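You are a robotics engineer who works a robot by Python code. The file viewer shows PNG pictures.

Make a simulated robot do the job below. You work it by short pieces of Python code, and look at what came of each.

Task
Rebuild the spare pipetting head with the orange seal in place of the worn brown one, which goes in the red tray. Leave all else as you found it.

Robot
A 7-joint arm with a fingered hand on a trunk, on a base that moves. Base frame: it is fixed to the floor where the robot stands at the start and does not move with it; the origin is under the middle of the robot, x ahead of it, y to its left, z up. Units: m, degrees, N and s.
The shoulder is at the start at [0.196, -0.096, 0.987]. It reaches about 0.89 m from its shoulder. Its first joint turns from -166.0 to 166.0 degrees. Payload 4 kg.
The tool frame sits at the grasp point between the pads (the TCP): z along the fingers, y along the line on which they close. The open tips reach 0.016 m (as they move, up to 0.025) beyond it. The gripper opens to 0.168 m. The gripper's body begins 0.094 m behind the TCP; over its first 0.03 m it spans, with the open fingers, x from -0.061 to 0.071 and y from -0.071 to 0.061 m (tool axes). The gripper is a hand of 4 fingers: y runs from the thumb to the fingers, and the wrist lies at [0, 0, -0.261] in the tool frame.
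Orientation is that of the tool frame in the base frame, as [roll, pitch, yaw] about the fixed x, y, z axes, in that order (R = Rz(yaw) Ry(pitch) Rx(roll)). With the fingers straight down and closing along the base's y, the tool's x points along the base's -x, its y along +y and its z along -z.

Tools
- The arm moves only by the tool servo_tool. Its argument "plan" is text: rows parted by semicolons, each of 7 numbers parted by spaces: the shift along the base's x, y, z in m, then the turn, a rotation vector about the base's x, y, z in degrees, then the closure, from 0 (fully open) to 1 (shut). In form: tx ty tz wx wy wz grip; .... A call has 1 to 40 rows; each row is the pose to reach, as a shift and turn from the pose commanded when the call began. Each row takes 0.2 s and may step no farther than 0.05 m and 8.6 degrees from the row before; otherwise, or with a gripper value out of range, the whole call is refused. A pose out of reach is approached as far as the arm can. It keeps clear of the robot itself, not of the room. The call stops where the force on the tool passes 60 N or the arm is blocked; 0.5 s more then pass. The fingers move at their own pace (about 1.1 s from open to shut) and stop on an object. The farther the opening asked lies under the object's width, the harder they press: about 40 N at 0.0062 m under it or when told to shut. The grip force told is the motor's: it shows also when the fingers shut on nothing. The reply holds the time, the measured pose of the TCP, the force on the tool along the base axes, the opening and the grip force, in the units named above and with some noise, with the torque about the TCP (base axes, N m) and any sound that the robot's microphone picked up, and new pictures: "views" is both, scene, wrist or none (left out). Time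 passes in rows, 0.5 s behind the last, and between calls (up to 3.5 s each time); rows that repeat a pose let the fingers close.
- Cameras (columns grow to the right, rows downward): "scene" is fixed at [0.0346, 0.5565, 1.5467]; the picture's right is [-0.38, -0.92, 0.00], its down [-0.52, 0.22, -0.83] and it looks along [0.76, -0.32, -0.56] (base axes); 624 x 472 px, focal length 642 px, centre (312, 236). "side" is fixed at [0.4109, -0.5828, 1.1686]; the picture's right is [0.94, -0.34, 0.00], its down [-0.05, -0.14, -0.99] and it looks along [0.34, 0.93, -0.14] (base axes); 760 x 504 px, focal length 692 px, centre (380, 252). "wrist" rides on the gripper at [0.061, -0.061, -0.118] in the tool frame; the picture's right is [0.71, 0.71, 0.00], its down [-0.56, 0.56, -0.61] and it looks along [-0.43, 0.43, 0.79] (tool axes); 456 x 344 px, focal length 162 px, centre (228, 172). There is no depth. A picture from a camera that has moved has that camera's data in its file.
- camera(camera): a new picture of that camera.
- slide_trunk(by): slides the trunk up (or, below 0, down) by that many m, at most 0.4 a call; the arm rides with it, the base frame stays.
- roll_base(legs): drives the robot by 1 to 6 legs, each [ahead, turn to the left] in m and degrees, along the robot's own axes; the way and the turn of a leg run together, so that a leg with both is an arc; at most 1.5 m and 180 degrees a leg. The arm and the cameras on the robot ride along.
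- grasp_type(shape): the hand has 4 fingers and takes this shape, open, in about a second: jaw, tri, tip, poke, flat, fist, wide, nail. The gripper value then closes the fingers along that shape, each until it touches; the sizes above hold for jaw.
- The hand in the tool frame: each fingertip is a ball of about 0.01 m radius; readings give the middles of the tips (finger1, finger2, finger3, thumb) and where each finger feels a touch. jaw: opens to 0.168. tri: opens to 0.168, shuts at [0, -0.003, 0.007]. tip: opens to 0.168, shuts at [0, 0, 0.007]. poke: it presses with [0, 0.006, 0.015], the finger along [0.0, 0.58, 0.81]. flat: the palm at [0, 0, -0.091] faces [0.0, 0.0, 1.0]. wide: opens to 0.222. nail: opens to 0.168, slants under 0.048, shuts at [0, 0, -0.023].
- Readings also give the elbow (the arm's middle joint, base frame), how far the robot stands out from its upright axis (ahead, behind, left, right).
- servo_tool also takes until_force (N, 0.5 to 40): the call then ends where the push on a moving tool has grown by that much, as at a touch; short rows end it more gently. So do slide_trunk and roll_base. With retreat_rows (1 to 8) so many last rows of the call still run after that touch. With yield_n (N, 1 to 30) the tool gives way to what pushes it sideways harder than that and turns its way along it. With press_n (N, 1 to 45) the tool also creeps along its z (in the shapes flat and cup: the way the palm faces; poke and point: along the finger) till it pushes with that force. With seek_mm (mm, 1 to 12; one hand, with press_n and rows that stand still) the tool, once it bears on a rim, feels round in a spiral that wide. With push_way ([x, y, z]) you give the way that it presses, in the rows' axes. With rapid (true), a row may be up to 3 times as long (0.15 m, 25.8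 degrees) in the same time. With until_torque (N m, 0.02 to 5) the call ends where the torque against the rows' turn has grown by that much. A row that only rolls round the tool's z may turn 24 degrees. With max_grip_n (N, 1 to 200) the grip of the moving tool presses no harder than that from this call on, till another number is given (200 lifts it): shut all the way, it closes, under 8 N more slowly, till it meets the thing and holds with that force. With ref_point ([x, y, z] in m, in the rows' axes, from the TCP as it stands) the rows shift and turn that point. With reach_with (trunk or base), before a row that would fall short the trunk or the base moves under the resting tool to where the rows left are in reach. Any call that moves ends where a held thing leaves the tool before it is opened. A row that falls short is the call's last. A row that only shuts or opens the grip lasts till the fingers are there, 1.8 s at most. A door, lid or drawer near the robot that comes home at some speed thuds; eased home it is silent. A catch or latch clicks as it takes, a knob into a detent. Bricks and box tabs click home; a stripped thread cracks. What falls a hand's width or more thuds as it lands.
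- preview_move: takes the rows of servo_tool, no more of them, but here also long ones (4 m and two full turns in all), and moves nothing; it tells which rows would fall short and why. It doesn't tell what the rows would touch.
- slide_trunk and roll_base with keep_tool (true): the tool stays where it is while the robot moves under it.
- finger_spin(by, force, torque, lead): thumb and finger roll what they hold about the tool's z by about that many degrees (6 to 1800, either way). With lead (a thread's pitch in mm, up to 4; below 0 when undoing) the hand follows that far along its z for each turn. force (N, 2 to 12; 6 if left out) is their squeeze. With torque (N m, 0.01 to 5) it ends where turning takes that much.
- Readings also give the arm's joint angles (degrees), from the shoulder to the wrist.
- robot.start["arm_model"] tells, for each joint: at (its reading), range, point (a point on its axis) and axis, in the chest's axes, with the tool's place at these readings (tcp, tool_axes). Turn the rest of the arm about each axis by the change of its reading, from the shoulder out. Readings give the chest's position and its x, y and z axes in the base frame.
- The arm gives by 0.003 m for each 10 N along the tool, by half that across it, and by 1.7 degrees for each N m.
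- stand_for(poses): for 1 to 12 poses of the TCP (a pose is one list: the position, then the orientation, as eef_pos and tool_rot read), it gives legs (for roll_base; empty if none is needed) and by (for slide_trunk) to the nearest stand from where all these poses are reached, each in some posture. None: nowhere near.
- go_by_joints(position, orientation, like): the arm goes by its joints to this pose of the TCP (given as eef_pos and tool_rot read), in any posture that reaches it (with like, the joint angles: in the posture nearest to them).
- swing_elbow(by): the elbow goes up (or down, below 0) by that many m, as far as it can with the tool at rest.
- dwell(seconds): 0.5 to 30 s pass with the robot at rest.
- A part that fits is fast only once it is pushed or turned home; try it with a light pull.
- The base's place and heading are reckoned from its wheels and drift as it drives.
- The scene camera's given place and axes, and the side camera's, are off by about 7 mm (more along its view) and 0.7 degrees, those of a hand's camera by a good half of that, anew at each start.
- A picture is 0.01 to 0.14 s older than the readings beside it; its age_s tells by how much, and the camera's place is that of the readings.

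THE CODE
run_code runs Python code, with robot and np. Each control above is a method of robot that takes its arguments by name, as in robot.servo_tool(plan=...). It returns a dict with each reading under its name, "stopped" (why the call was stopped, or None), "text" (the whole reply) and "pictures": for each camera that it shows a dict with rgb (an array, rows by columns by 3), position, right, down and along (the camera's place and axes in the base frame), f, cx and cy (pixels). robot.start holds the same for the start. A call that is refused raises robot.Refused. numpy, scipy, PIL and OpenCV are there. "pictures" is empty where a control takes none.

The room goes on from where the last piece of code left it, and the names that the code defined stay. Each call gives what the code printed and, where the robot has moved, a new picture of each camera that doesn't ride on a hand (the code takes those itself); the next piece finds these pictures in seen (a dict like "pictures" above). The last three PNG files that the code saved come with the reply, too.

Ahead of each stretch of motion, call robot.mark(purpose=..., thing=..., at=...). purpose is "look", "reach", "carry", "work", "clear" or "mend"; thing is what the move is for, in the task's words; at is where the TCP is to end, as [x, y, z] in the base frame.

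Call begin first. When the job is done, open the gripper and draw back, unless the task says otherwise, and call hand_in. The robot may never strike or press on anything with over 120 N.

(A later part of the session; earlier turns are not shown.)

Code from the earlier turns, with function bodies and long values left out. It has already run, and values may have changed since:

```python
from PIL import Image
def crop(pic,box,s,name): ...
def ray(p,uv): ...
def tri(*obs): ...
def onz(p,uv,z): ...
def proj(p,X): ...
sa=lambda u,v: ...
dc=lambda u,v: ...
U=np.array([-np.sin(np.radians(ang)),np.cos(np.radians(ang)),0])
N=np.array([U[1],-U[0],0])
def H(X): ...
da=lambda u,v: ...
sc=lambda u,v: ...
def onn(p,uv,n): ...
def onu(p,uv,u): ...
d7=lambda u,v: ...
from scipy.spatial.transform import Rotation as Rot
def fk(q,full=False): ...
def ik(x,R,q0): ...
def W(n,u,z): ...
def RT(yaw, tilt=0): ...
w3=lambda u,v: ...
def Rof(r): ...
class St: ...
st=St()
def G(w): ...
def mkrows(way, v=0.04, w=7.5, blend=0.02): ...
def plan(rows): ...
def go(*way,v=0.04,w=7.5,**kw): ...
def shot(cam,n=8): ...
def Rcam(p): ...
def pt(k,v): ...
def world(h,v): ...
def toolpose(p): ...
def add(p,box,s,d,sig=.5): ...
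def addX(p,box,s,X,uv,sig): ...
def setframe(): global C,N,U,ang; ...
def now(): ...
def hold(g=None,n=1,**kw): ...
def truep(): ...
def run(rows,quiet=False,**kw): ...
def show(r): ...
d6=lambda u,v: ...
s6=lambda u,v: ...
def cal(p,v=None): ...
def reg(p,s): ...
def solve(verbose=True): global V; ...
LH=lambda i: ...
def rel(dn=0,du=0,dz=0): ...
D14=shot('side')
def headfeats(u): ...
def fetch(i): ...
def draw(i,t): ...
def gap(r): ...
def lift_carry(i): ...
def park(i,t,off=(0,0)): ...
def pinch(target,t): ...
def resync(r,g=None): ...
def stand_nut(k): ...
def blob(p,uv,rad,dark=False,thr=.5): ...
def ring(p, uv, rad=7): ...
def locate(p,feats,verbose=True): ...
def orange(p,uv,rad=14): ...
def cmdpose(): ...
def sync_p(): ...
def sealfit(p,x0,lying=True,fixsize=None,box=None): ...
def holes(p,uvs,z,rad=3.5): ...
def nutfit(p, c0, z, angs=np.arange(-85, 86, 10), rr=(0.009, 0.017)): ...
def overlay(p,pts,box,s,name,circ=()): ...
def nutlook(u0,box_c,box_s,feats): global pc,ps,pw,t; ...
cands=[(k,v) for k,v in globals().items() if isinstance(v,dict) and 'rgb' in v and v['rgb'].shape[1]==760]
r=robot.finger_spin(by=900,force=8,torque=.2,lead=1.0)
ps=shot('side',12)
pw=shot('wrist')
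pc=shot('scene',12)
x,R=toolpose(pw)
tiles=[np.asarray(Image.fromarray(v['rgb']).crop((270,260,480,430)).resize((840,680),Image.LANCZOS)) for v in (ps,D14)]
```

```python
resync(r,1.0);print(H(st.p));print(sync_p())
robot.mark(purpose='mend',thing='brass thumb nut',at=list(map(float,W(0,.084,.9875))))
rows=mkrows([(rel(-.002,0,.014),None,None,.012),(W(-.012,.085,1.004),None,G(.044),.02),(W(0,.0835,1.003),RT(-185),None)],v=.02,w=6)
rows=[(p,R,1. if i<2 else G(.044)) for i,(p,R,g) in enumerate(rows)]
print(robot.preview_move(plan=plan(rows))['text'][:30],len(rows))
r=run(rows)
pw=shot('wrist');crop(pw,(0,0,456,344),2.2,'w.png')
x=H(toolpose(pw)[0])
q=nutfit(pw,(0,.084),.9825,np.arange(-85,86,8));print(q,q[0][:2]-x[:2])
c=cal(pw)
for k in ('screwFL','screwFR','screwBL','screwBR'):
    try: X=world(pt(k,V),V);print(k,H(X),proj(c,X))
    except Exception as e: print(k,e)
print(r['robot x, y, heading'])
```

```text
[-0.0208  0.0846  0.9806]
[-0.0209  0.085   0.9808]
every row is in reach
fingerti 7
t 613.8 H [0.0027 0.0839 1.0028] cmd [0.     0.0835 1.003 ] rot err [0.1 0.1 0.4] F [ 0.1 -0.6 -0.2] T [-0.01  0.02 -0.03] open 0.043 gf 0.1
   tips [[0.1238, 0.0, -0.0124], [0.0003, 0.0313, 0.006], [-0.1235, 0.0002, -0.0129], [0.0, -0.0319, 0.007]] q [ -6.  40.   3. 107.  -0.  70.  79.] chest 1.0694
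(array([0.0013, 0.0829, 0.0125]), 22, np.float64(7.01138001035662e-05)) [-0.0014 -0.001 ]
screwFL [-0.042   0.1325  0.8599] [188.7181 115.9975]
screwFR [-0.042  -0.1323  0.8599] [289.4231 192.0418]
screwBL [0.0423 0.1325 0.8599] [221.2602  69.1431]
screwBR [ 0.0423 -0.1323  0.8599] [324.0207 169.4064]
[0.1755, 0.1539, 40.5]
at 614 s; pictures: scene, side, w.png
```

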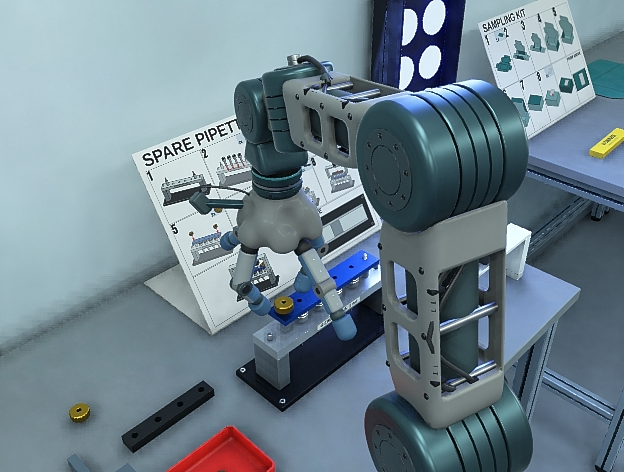

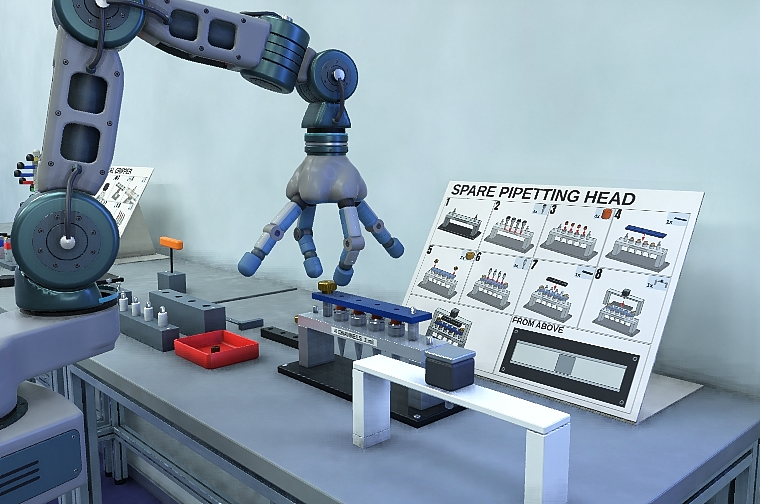

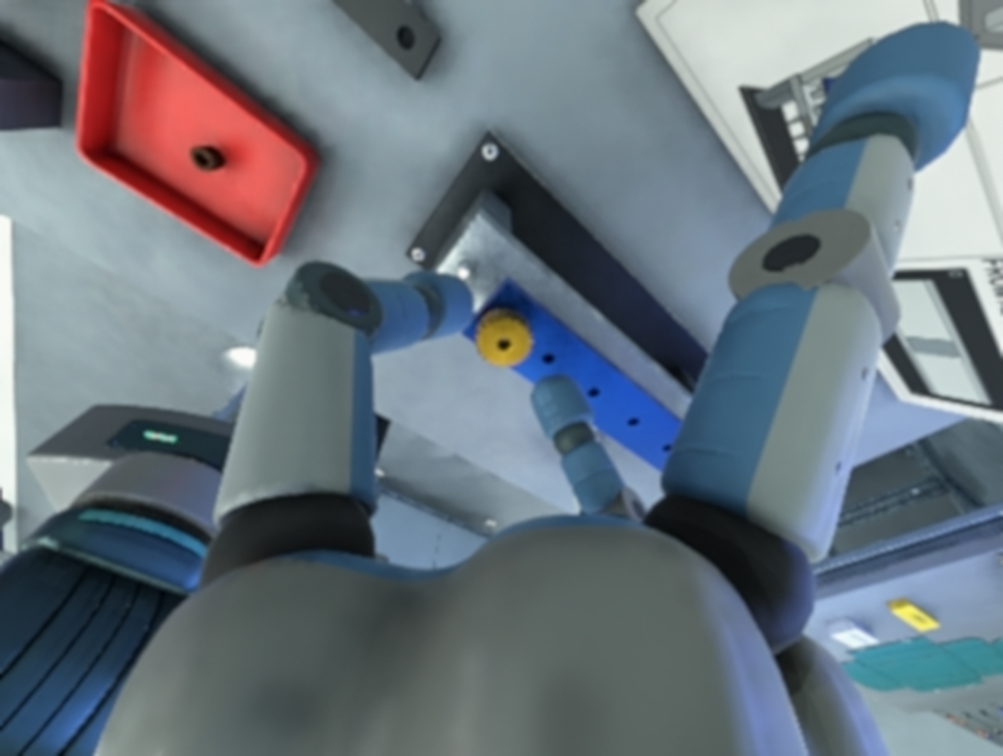

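```python
t=locate(pw,[('screwFL',4,0),('screwBL',5,0)]);print(locate.obs)
p=rel(-.0013,-.0005,0);p[2]=.9877
r=go((p,None,None),v=.008)
r=run([(p,st.R,1.),(p,st.R,1.)],max_grip_n=25)
pw=shot('wrist');crop(pw,(170,110,290,210),8,'w.png')
```

```text
located [0.0018 0.085  1.0033] read [0.0027 0.0839 1.0028] drot [0.03 0.07 0.07] res [ 0.1  0.2 -0.1 -0.1]
[(array([0.6059, 0.3813, 0.8599]), array([189.7105, 115.6579])), (array([0.6832, 0.415 , 0.8599]), array([222.6429,  69.25  ]))]
t 614.6 H [0.0009 0.0835 0.9875] cmd [-0.0013  0.083   0.9877] rot err [0.1 0.2 0.1] F [ 0.4  0.2 -0.7] T [ 0.01 -0.01 -0.01] open 0.043 gf 0.1
   tips [[0.1238, 0.0, -0.0124], [0.0003, 0.0313, 0.006], [-0.1235, 0.0002, -0.0129], [0.0, -0.0319, 0.007]] q [ -6.  40.   4. 109.  -0.  67.  78.] chest 1.0694
t 616.6 H [0.0007 0.0834 0.9859] cmd [-0.0013  0.083   0.9877] rot err [0.1 0.1 0.4] F [0.7 2.  0.2] T [-0.03  0.01  0.06] open 0.023 gf 25.2
   tips [[0.1052, -0.0002, 0.0015], [0.0001, 0.0191, 0.0062], [-0.1068, 0.0002, 0.0007], [-0.0004, -0.0187, 0.0051]] q [ -6.  40.   4. 109.  -0.  67.  78.] chest 1.0694
   > mean force: [-0.29, 0.67, 0.01]
   > touch: [-, [-0.0005, 0.0122, 0.0059], -, [0.0005, -0.0132, 0.0048]]
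at 617 s; pictures: scene, side, w.png
```

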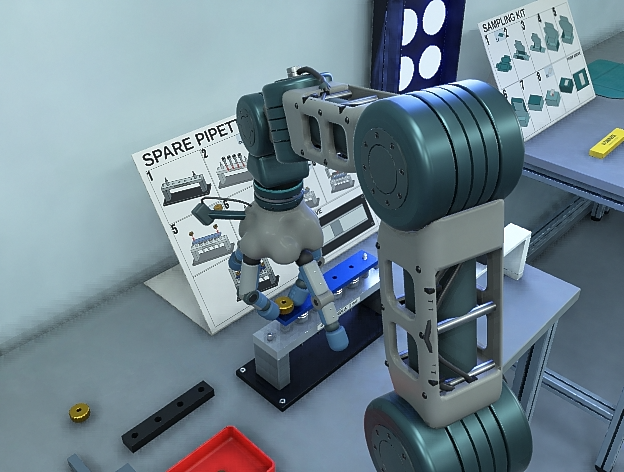

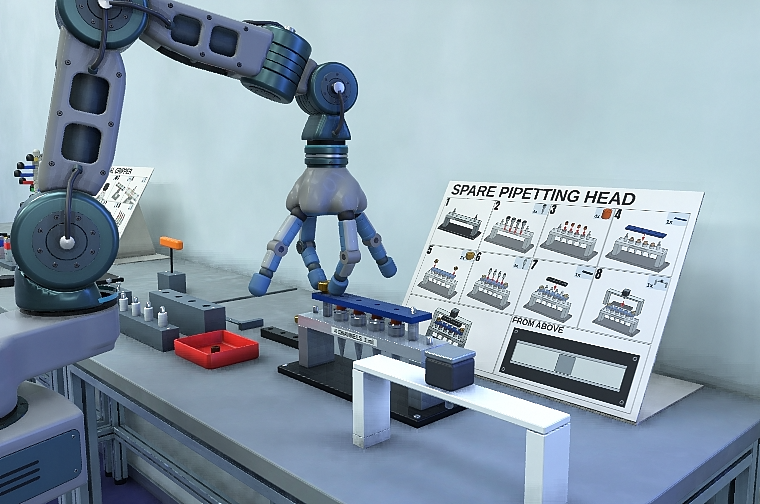

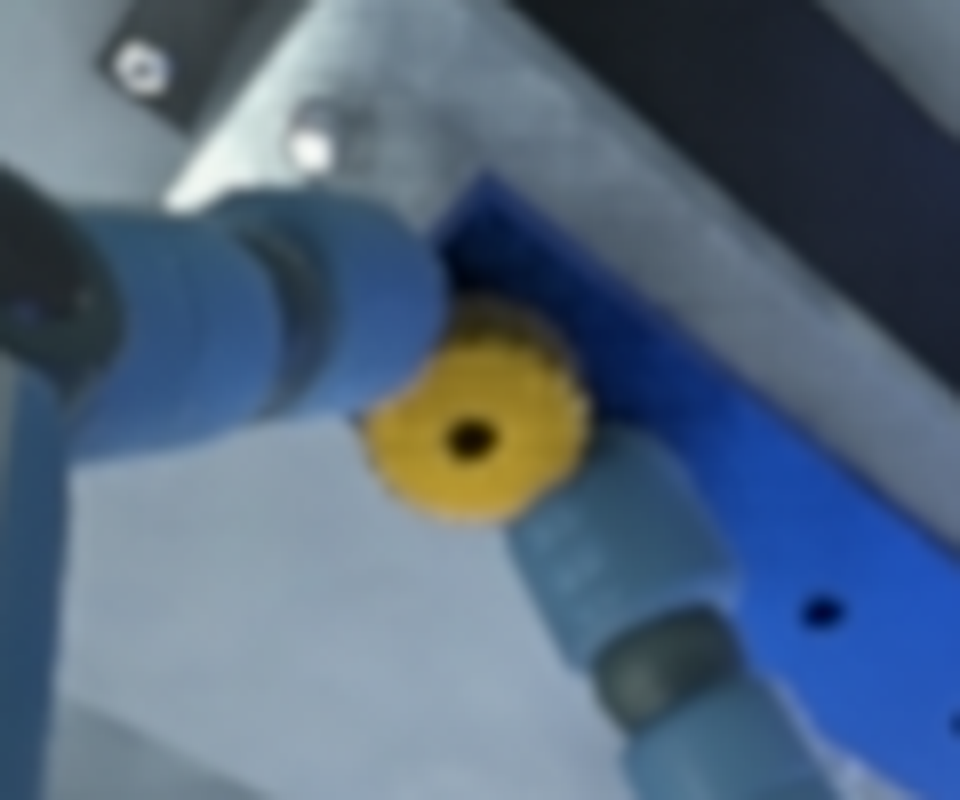

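```python
robot.mark(purpose='work',thing='brass thumb nut',at=list(map(float,st.p)))
def yawof(R): return np.degrees(Rot.from_matrix(R@RT(0).T).as_rotvec())[2]
def twist(deg,step,tq,dz_per_turn=.001):
    R0_=st.R.copy();p0=st.p.copy();n=int(np.ceil(deg/step))
    rows=[(p0-np.array([0,0,dz_per_turn*deg*i/n/360]),Rot.from_euler('z',-deg*i/n,degrees=True).as_matrix()@R0_,1.) for i in range(1,n+1)]
    r=robot.servo_tool(plan=plan(rows),until_torque=tq);st.last=r
    x,R=truep()
    if r['stopped']:
        a=np.degrees(Rot.from_matrix(R@R0_.T).as_rotvec())[2];a=a if a<20 else a-360
        st.R=Rot.from_euler('z',a,degrees=True).as_matrix()@R0_;st.p=p0+np.array([0,0,dz_per_turn*a/360])
    else: a=-deg;st.p,st.R=rows[-1][:2]
    show(r);print('turned',round(-a,1));return r
r=twist(70,5,.2)
```

```text
t 620.2 H [-0.0004  0.0839  0.9859] cmd [-0.0013  0.083   0.9875] rot err [0.  0.3 0.6] F [ 2.1 -1.4 -0.2] T [-0.02  0.04  0.15] open 0.0227 gf 25.8
   tips [[0.1094, 0.0, 0.0004], [-0.0007, 0.0183, 0.0059], [-0.0985, -0.0005, 0.0047], [-0.0004, -0.0187, 0.0051]] q [-13.  49.   7. 106.  -0.  68. 146.] chest 1.0694
   > touch: [-, [0.0002, 0.0122, 0.006], -, [0.0004, -0.0133, 0.0048]]
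turned 70
at 620 s; pictures: scene, side
```

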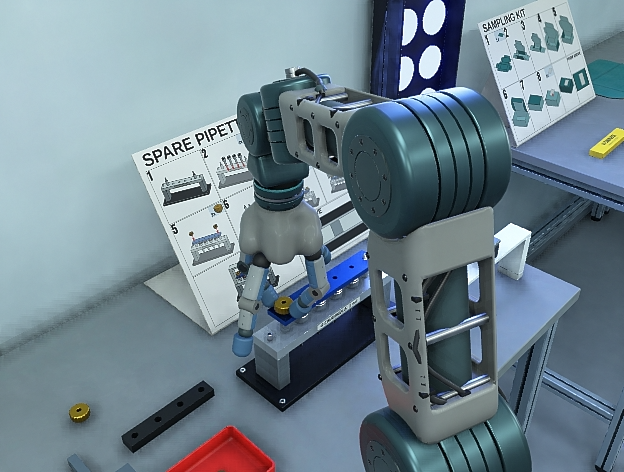

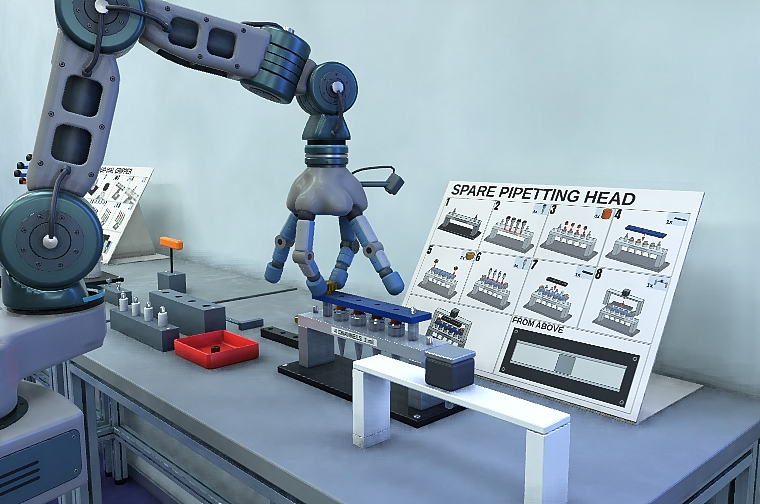

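```python
print([l for l in r['text'].split('\n') if 'allow' in l])
pw0=pw;pw1=shot('wrist')
r=twist(15,3,.15)
pw=shot('wrist')
Image.fromarray(np.hstack([np.asarray(Image.fromarray(v['rgb']).crop((208,143,250,180)).resize((504,444),Image.LANCZOS)) for v in (pw0,pw1,pw)])).save('t.png')
```

```text
["joints allow a turn about the tool's z of: [30.0, -340.0]"]
t 621.7 H [0.0003 0.0834 0.9867] cmd [-0.0013  0.083   0.9875] rot err [0.  0.1 0.3] F [-0.9  0.2 -0.5] T [-0.04  0.04  0.18] open 0.0231 gf 25.1
   tips [[0.1094, 0.0, 0.0004], [-0.0007, 0.0183, 0.0059], [-0.0985, -0.0005, 0.0047], [-0.0004, -0.0187, 0.0051]] q [-15.  51.   8. 105.  -0.  68. 160.] chest 1.0694
   > touch: [-, [-0.0003, 0.0121, 0.006], -, [0.0002, -0.0135, 0.0047]]
turned 15
at 622 s; pictures: scene, side, t.png
```

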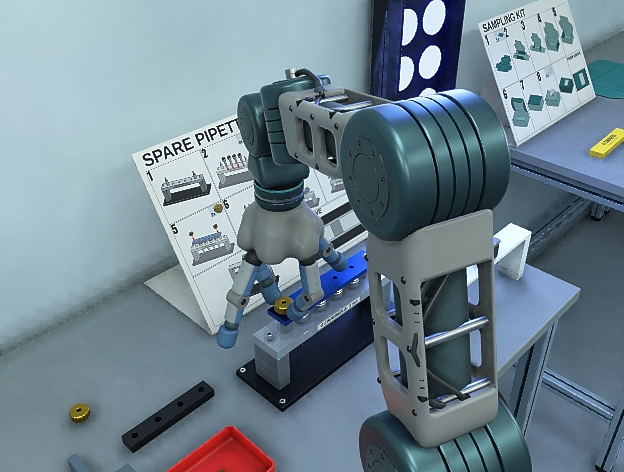

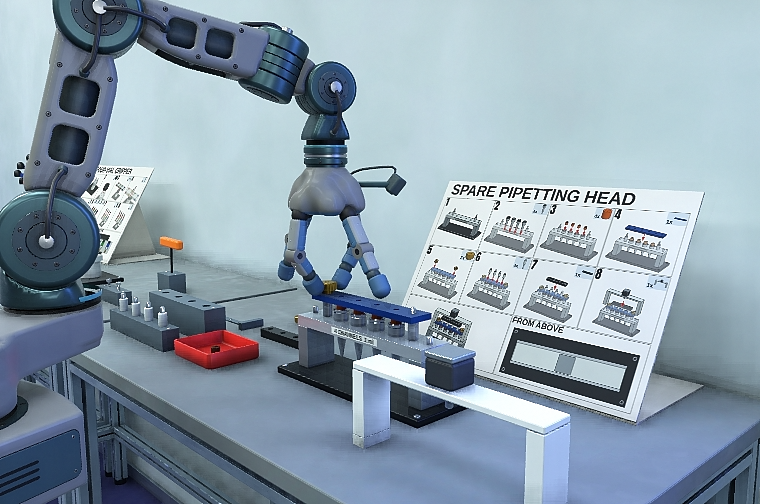

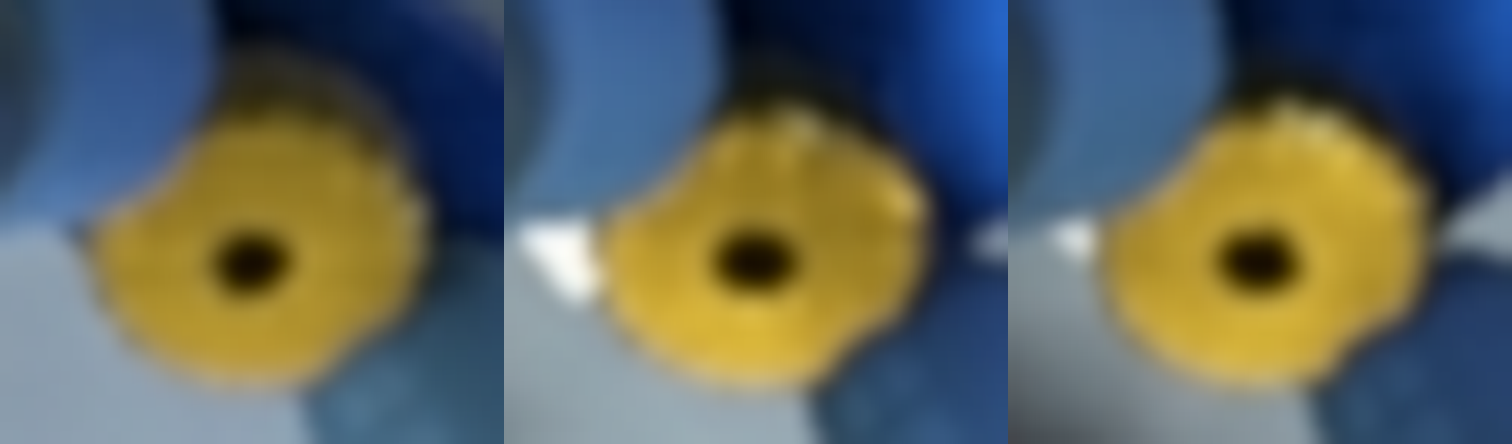

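```python
def tq(n=5): 
    v=[robot.dwell(seconds=.5)['ft_torque'][2] for _ in range(n)];print(v,np.mean(v).round(3));return np.mean(v)
sA=shot('side',16);cA=shot('scene',16)
tq(4)
r=hold(1.,1,max_grip_n=14)
tq(4)
crop(sA,(310,270,350,300),24,'s.png');crop(cA,(262,285,307,325),20,'c.png')
```

```text
[0.17, 0.15, 0.16, 0.13] 0.152
t 624.4 H [0.0001 0.0834 0.987 ] cmd [-0.0013  0.083   0.9875] rot err [0.1 0.1 0.3] F [-2.2 -0.6 -0.2] T [-0.03 -0.03  0.11] open 0.0224 gf 15.6
   tips [[0.1094, 0.0, 0.0004], [-0.0007, 0.0183, 0.0059], [-0.0985, -0.0005, 0.0047], [0.0001, -0.0198, 0.0064]] q [-15.  51.   7. 105.  -0.  68. 160.] chest 1.0694
   > mean force: [-1.11, -0.25, -0.16]
   > touch: [-, [-0.0007, 0.0114, 0.0064], -, [0.0002, -0.0136, 0.0062]]
[0.1, 0.12, 0.13, 0.14] 0.122
at 626 s; pictures: scene, side, s.png, c.png
```

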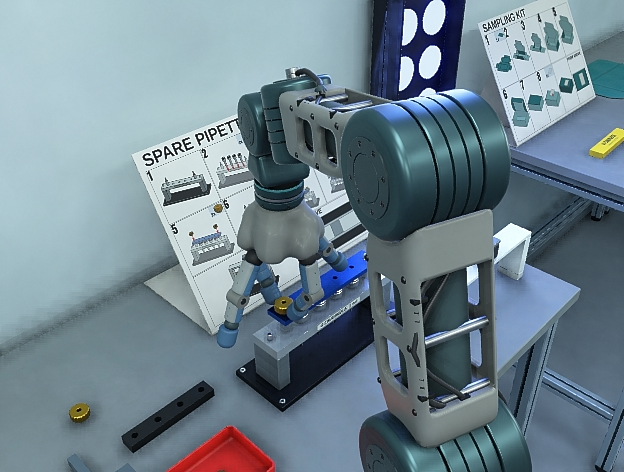

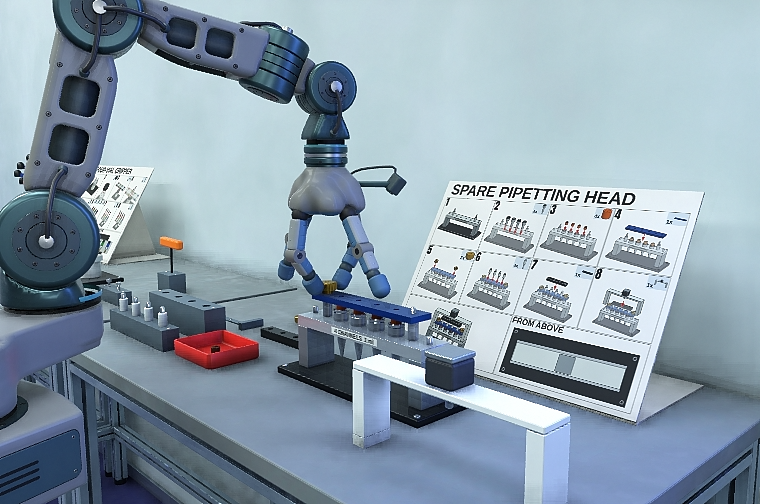

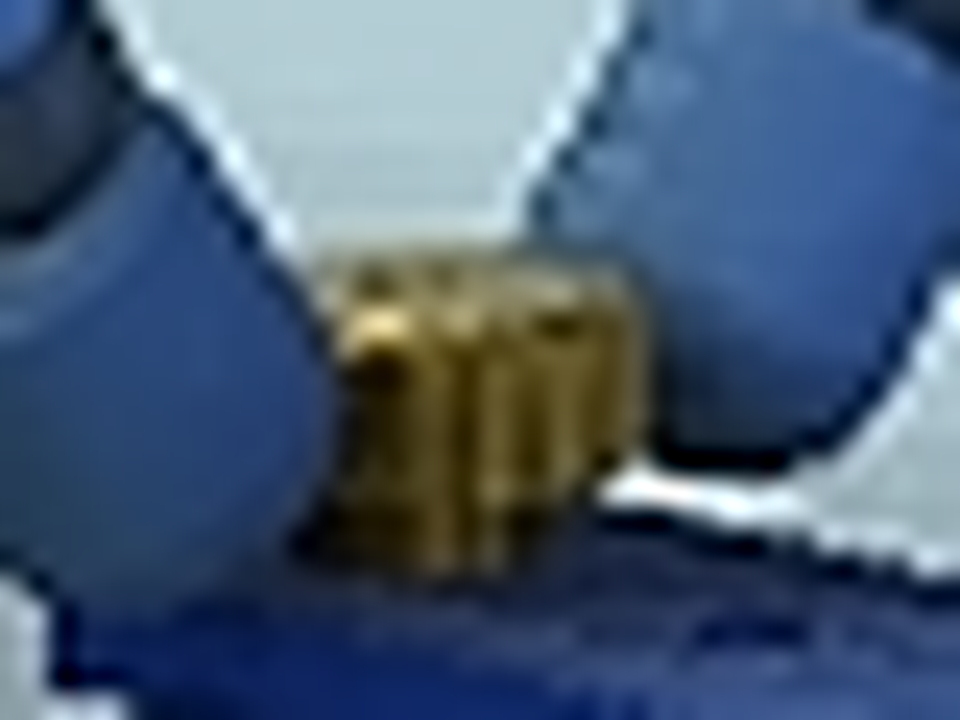

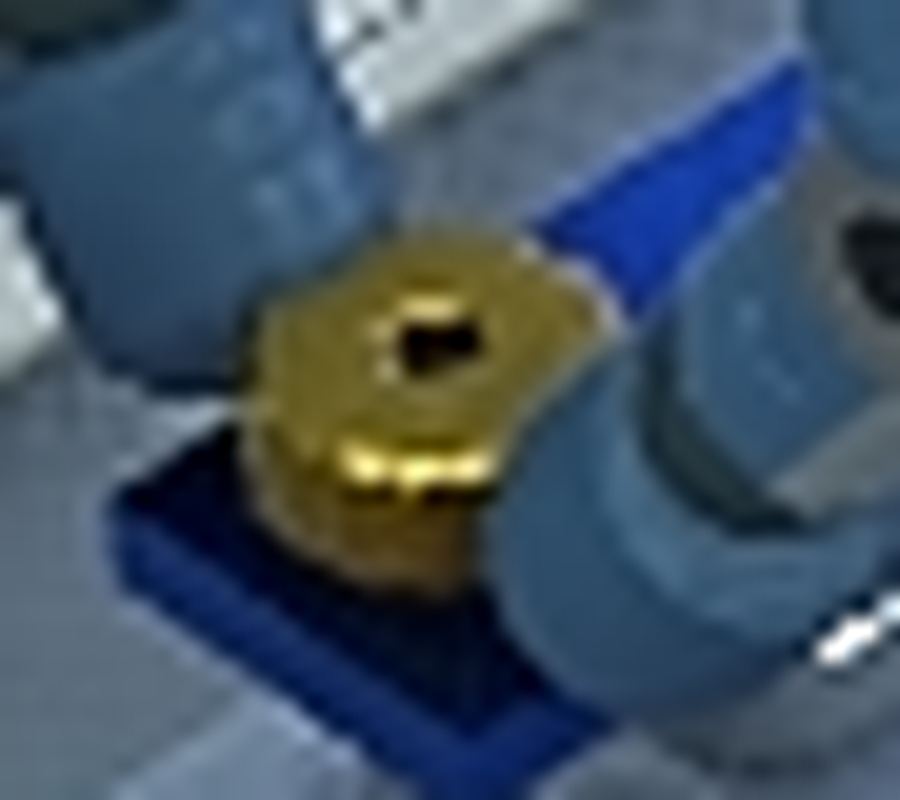

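```python
r=hold(1.,1,max_grip_n=32,quiet=True)
sA=shot('side',16)
r=twist(9,2.25,.16)
tq(3)
sB=shot('side',16)
Image.fromarray(np.hstack([np.asarray(Image.fromarray(v['rgb']).crop((316,276,341,298)).resize((600,528),Image.BICUBIC)) for v in (sA,sB)])).save('t.png')
for v in (sA,sB,D14): print(v['rgb'][284:289,324:338,0].mean(0).round())
```

```text
t 628.4 H [0.0004 0.0843 0.9881] cmd [-0.0013  0.083   0.9874] rot err [0.1 0.2 0.4] F [-1.2 -0.3  0.5] T [0.01 0.08 0.21] open 0.0228 gf 31.8
   tips [[0.1008, -0.0003, 0.0043], [0.0002, 0.0184, 0.0059], [-0.0974, -0.0001, 0.0052], [-0.0003, -0.0191, 0.0049]] q [-15.  52.   8. 104.  -0.  68. 169.] chest 1.0694
   > touch: [-, [-0.0001, 0.012, 0.0059], -, [0.0004, -0.0133, 0.0048]]
turned 9
[0.19, 0.21, 0.2] 0.2
[ 52.  44.  55.  86.  84.  61.  96.  84.  79. 103.  84.  79.  88.  20.]
[ 45.  63.  62.  77.  50. 113.  67.  61.  89.  65.  48.  45.  38.  23.]
[ 87.  95.  85.  97.  78. 108.  73.  74. 102.  74.  67.  87.  64. 205.]
at 630 s; pictures: scene, side, t.png
```

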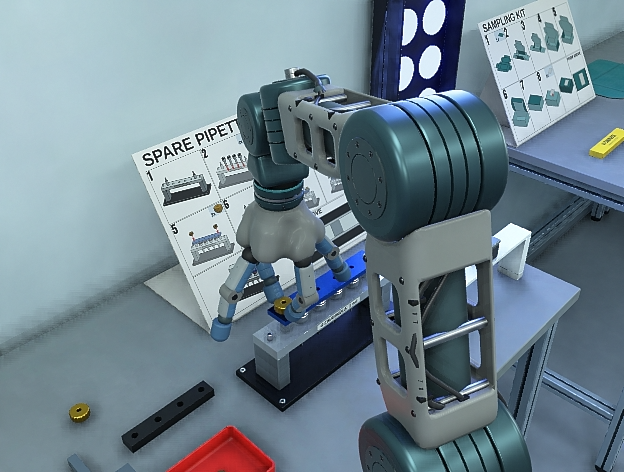

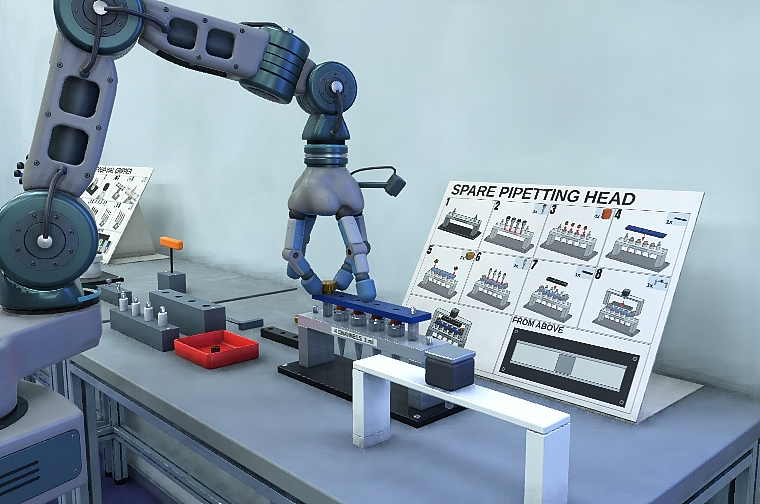

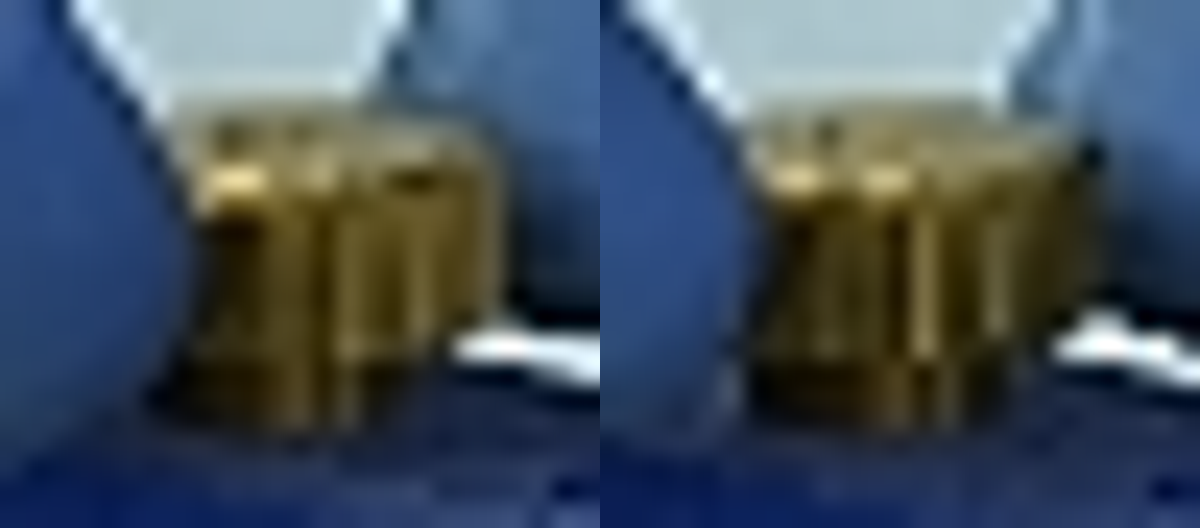

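```python
robot.mark(purpose='clear',thing='brass thumb nut',at=list(map(float,rel(0,0,.03))))
r=hold(G(.042),1,quiet=True)
y0=yawof(st.R)-360;print(y0)
def Ry(y): return RT(y)
r=go((rel(0,0,.028),None,None),v=.016,quiet=True)
robot.mark(purpose='reach',thing='brass thumb nut',at=list(map(float,W(.14,.337,.868))))
way=[(W(.02,.14,1.025),RT(y0+50),None),(W(.06,.24,1.01),RT(y0+110),None),(W(.125,.325,.965),RT(-110),None),(W(.139,.3365,.925),RT(-90),None),(W(.139,.3365,.888),None,None,.015)]
rows=mkrows(way,v=.04,w=16)
print(robot.preview_move(plan=plan(rows))['text'][:30],len(rows))
try: r=run(rows)
except robot.Refused as e:
    print(e);r=run(mkrows(way,v=.04,w=8))
pw=shot('wrist');ps=shot('side',24)
x=H(toolpose(pw)[0]);q=nutfit(pw,x[:2],.8645);print(q,q[0][:2]-x[:2])
crop(pw,(150,70,310,210),6,'w.png')
Image.fromarray(np.hstack([np.asarray(Image.fromarray(v['rgb']).crop((313,274,343,300)).resize((600,520),Image.BICUBIC)) for v in (ps,D14)])).save('t.png')
print(r['robot x, y, heading'])
```

```text
-279.0
would fall short: row 13, 14,  16
row 2 steps farther than a row can; nothing moved
t 638.7 H [0.1411 0.3375 0.8878] cmd [0.139  0.3365 0.888 ] rot err [-0.3  0.1  0.1] F [-0.4 -0.9  0. ] T [0.   0.   0.03] open 0.0423 gf 0.1
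   tips [[0.1243, 0.0002, -0.0126], [-0.0001, 0.0304, 0.006], [-0.1242, -0.001, -0.0128], [0.0004, -0.0299, 0.0068]] q [-6.  4. 44. 69.  0. 66. 19.] chest 1.0694
(array([0.1413, 0.338 , 0.0126]), 18, np.float64(7.460388836782902e-05)) [0.0003 0.0004]
[0.1755, 0.1539, 40.5]
at 639 s; pictures: scene, side, w.png, t.png
```

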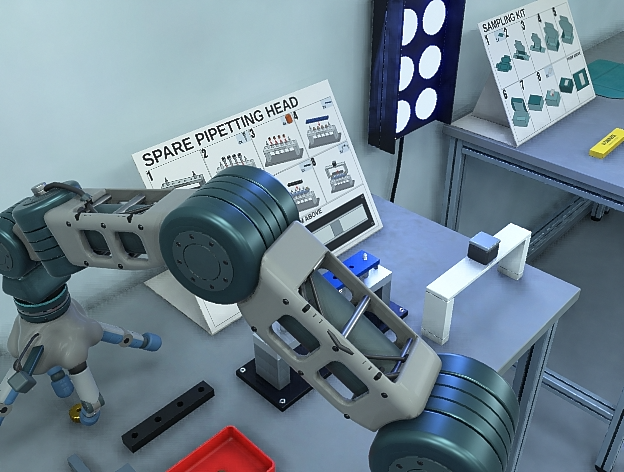

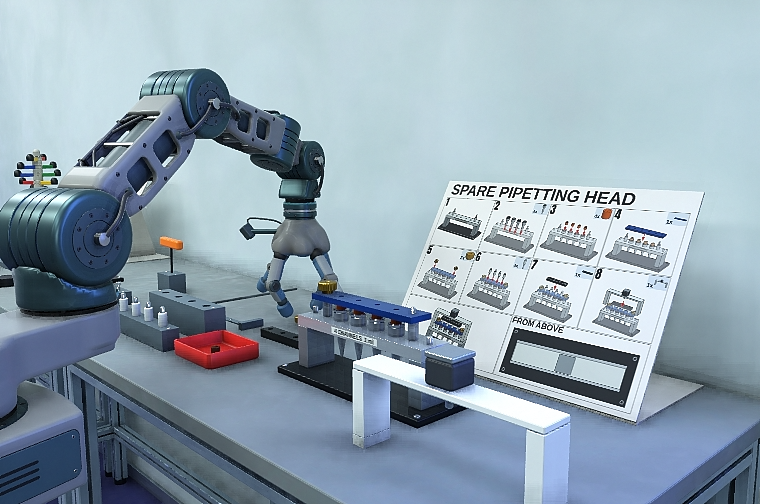

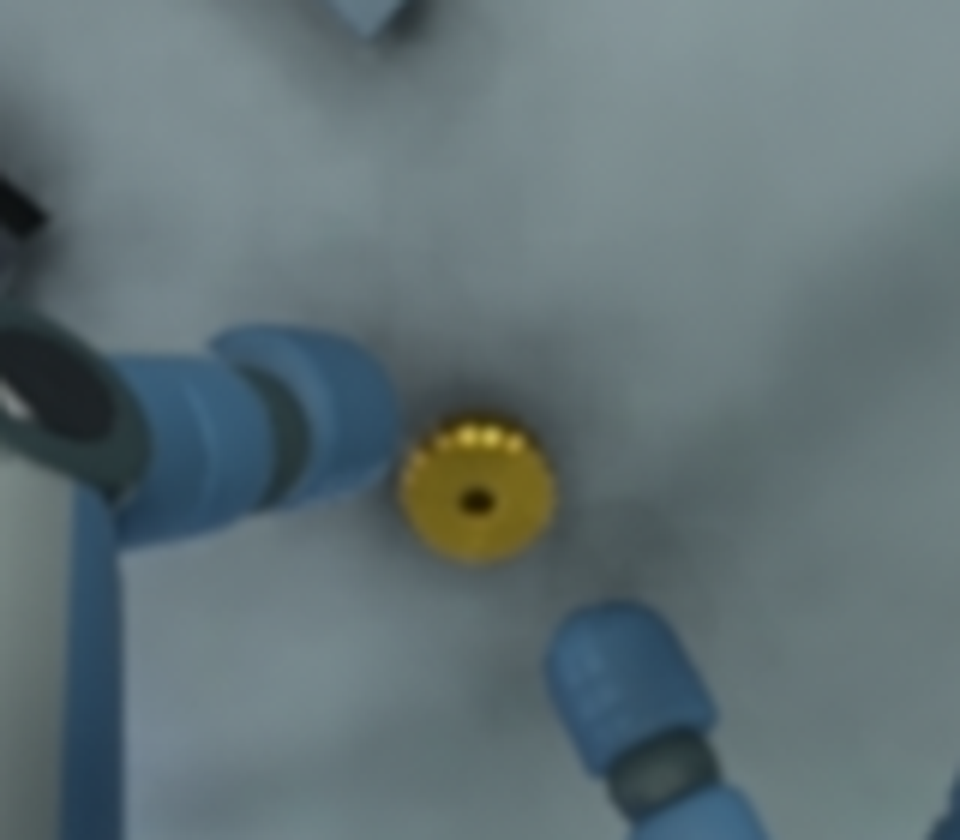

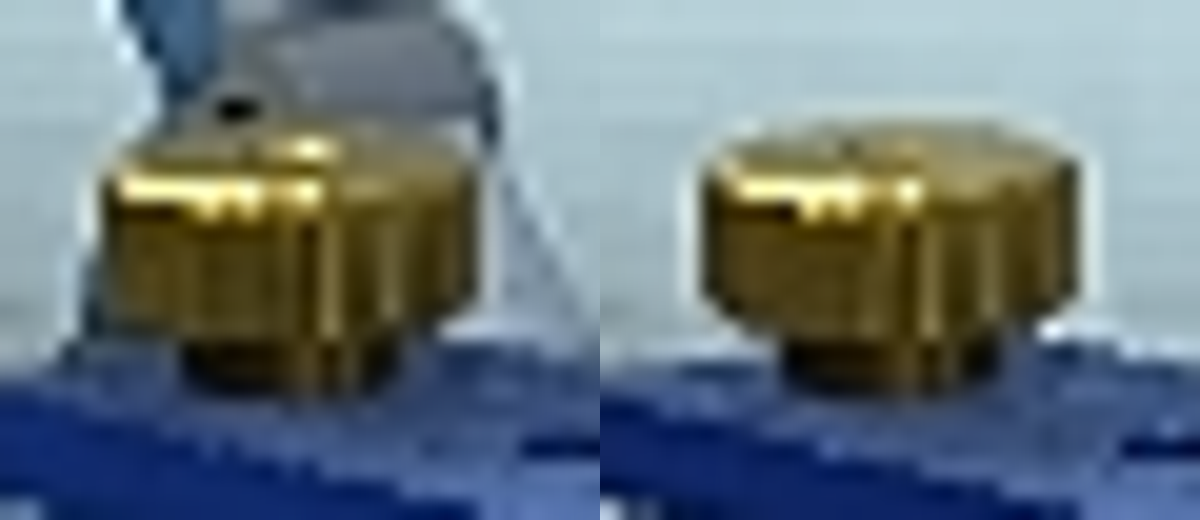

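```python
p=rel(.0003,.0003,0);p[2]=.8687
r=go((p,None,None),v=.01)
r=run([(p,st.R,1.),(p,st.R,1.)],max_grip_n=18)
pw=shot('wrist');crop(pw,(170,110,290,210),8,'w.png')
x=H(toolpose(pw)[0]);q=nutfit(pw,x[:2],.8645,np.r_[-85:-4:8,80:100:8]);print(q,q[0][:2]-x[:2])
for yw in (-73,-20,0,20,30):
    way=[(rel(0,0,.025),None,None,.015),(W(.085,.30,.975),RT(-85),None),(W(.03,.2,1.025),RT(-85+(yw+85)*.3),None),(W(0,-.07,1.025),RT(yw),None),(W(0,-.084,1.002),None,None,.012)]
    rows=mkrows(way,v=.04,w=8);print(yw,len(rows),robot.preview_move(plan=plan(rows))['text'][:150])
```

```text
t 639.6 H [0.1406 0.3377 0.8696] cmd [0.1393 0.3368 0.8687] rot err [-0.2  0.   0. ] F [ 1.   1.  -1.3] T [ 0.02  0.   -0.01] open 0.0423 gf 0.0
   tips [[0.1243, 0.0002, -0.0126], [-0.0001, 0.0304, 0.006], [-0.1242, -0.001, -0.0128], [0.0004, -0.0299, 0.0068]] q [-6.  4. 46. 71.  0. 64. 19.] chest 1.0694
t 641.6 H [0.1407 0.3375 0.8694] cmd [0.1393 0.3368 0.8687] rot err [-0.2  0.   0. ] F [1.1 0.5 0. ] T [-0.03 -0.02  0.  ] open 0.0236 gf 17.7
   tips [[0.1067, 0.0005, -0.0002], [0.0004, 0.0208, 0.0062], [-0.1076, -0.0004, 0.0001], [0.0001, -0.0168, 0.0043]] q [-6.  4. 46. 71.  0. 64. 19.] chest 1.0694
   > mean force: [-0.12, -0.07, 0.01]
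   > touch: [-, [0.0, 0.015, 0.0055], -, [0.0, -0.0102, 0.006]]
(array([0.1432, 0.337 , 0.013 ]), 14, np.float64(9.877844755047306e-05)) [ 0.0026 -0.0005]
-73 18 every row is in reach
fingertips at the last pose, as now bent (base frame): [[0.662, 0.281, 1.001], [0.747, 0.213, 0.996], [0.801, 0.118, 1.002], [0.
-20 18 every row is in reach
fingertips at the last pose, as now bent (base frame): [[0.624, 0.193, 1.001], [0.73, 0.221, 0.996], [0.838, 0.206, 1.002], [0.7
0 19 every row is in reach
fingertips at the last pose, as now bent (base frame): [[0.633, 0.157, 1.001], [0.723, 0.219, 0.996], [0.829, 0.242, 1.002], [0.
20 21 every row is in reach
fingertips at the last pose, as now bent (base frame): [[0.654, 0.126, 1.001], [0.717, 0.215, 0.996], [0.809, 0.273, 1.002], [0.
30 22 every row is in reach
fingertips at the last pose, as now bent (base frame): [[0.668, 0.114, 1.001], [0.714, 0.212, 0.996], [0.795, 0.286, 1.002], [0.
at 642 s; pictures: scene, side, w.png
```

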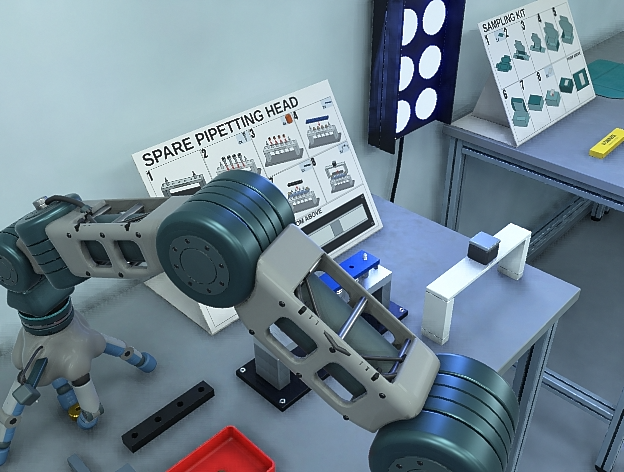

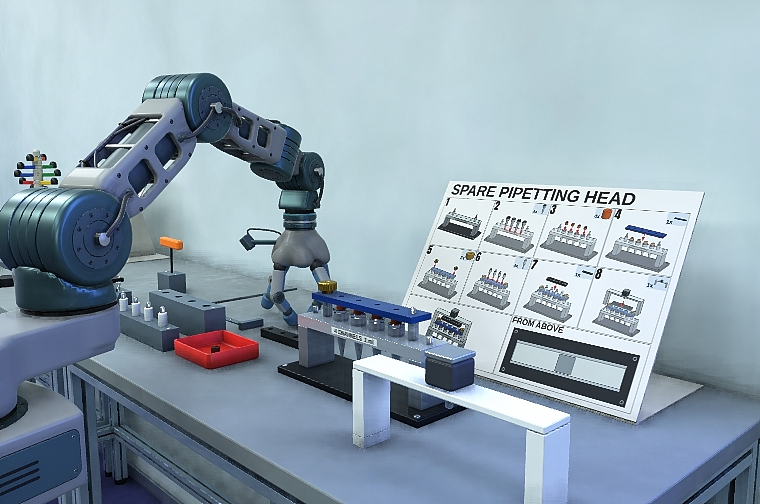

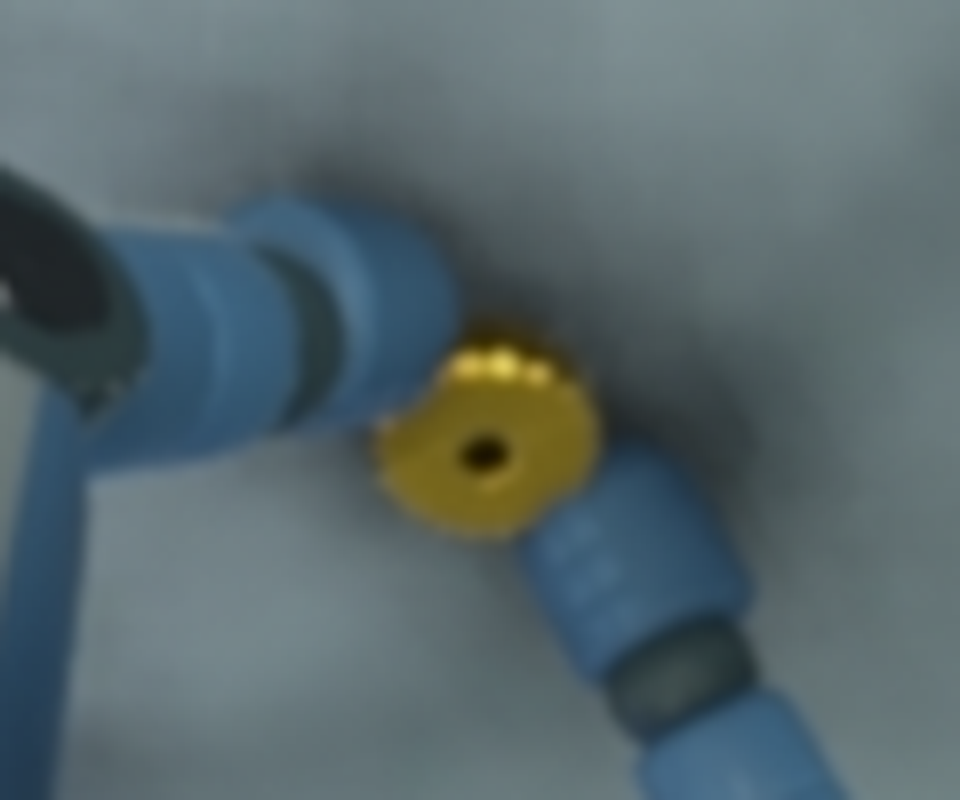

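```python
robot.mark(purpose='carry',thing='brass thumb nut',at=list(map(float,W(0,-.084,.991))))
yw=30
way=[(rel(0,0,.025),None,None,.015),(W(.085,.30,.975),RT(-83),None),(W(.02,.2,1.025),RT(-55),None),(W(0,-.075,1.025),RT(yw-4),None),(W(0,-.087,1.012),RT(yw),None,.015),(W(0,-.087,1.0),None,None,.01)]
rows=mkrows(way,v=.04,w=8);print(len(rows),robot.preview_move(plan=plan(rows))['text'][:50])
r=run(rows)
pw=shot('wrist');ps=shot('side',16)
c=cal(pw)
for k in ('screwFL','screwFR','screwBL','screwBR'): X=world(pt(k,V),V);print(k,proj(c,X))
x=H(toolpose(pw)[0]);zt=x[2]-.0049
crop(pw,(0,0,456,344),2.2,'w.png')
overlay(ps,[W(0,-.084,zt),W(0,-.084,.9755),W(0,-.084,.9673)],(388,275,438,325),18,'s.png',[(0,-.084,zt,.0128),(0,-.084,zt-.0145,.0075),(0,-.084,.95,.0058)])
print(st.last['text'])
```

```text
22 every row is in reach
fingertips at the last pose,
t 646.3 H [-0.0007 -0.0869  0.9984] cmd [ 0.    -0.087  1.   ] rot err [ 0.  -0.1 -0.1] F [ 0.4 -0.7 -0.3] T [ 0.01 -0.02  0.  ] open 0.0233 gf 17.9
   tips [[0.0971, 0.0005, 0.0047], [0.0004, 0.0208, 0.0062], [-0.0966, -0.0005, 0.0043], [0.0007, -0.0167, 0.006]] q [  47.  -10.    6.  104.   -0.   70. -139.] chest 1.0694
   > touch: [-, [-0.0001, 0.014, 0.005], -, [-0.0003, -0.0112, 0.0059]]
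screwFL [270.6254 201.315 ]
screwFR [249.8487  75.2833]
screwBL [235.6215 207.2799]
screwBR [192.9297  92.7774]
clock: 646.3
eef_pos: [0.7322, 0.1968, 0.999]
tool_rot: [-179.9, 0.1, -126.6]
contact_force: [0.7, -0.5, -0.3]
ft_torque: [0.02, -0.01, 0.0]
opening: 0.0233
grasp_force: 17.9
shape: tip
fingertips: [[0.0971, 0.0005, 0.0047], [0.0004, 0.0208, 0.0062], [-0.0966, -0.0005, 0.0043], [0.0007, -0.0167, 0.006]]
touch: [-, [-0.0001, 0.014, 0.005], -, [-0.0003, -0.0112, 0.0059]]
joint angles: [46.9, -10.4, 6.4, 103.8, -0.2, 69.6, -139.3]
elbow: [0.4514, 0.1788, 1.3245]
joints allow a turn about the tool's z of: [330.0, -40.0]
trunk travel left (down, up): [-0.552, 0.038]
robot x, y, heading: [0.1755, 0.1539, 40.5]
stands out: [0.561, 0.263, 0.267, 0.425]
chest position: [0.175, 0.1517, 1.0694]
chest axes: [[0.7605, 0.6493, 0.0], [-0.6493, 0.7605, 0.0001], [0.0001, 0.0, 1.0]]
at 646 s; pictures: scene, side, w.png, s.png
```

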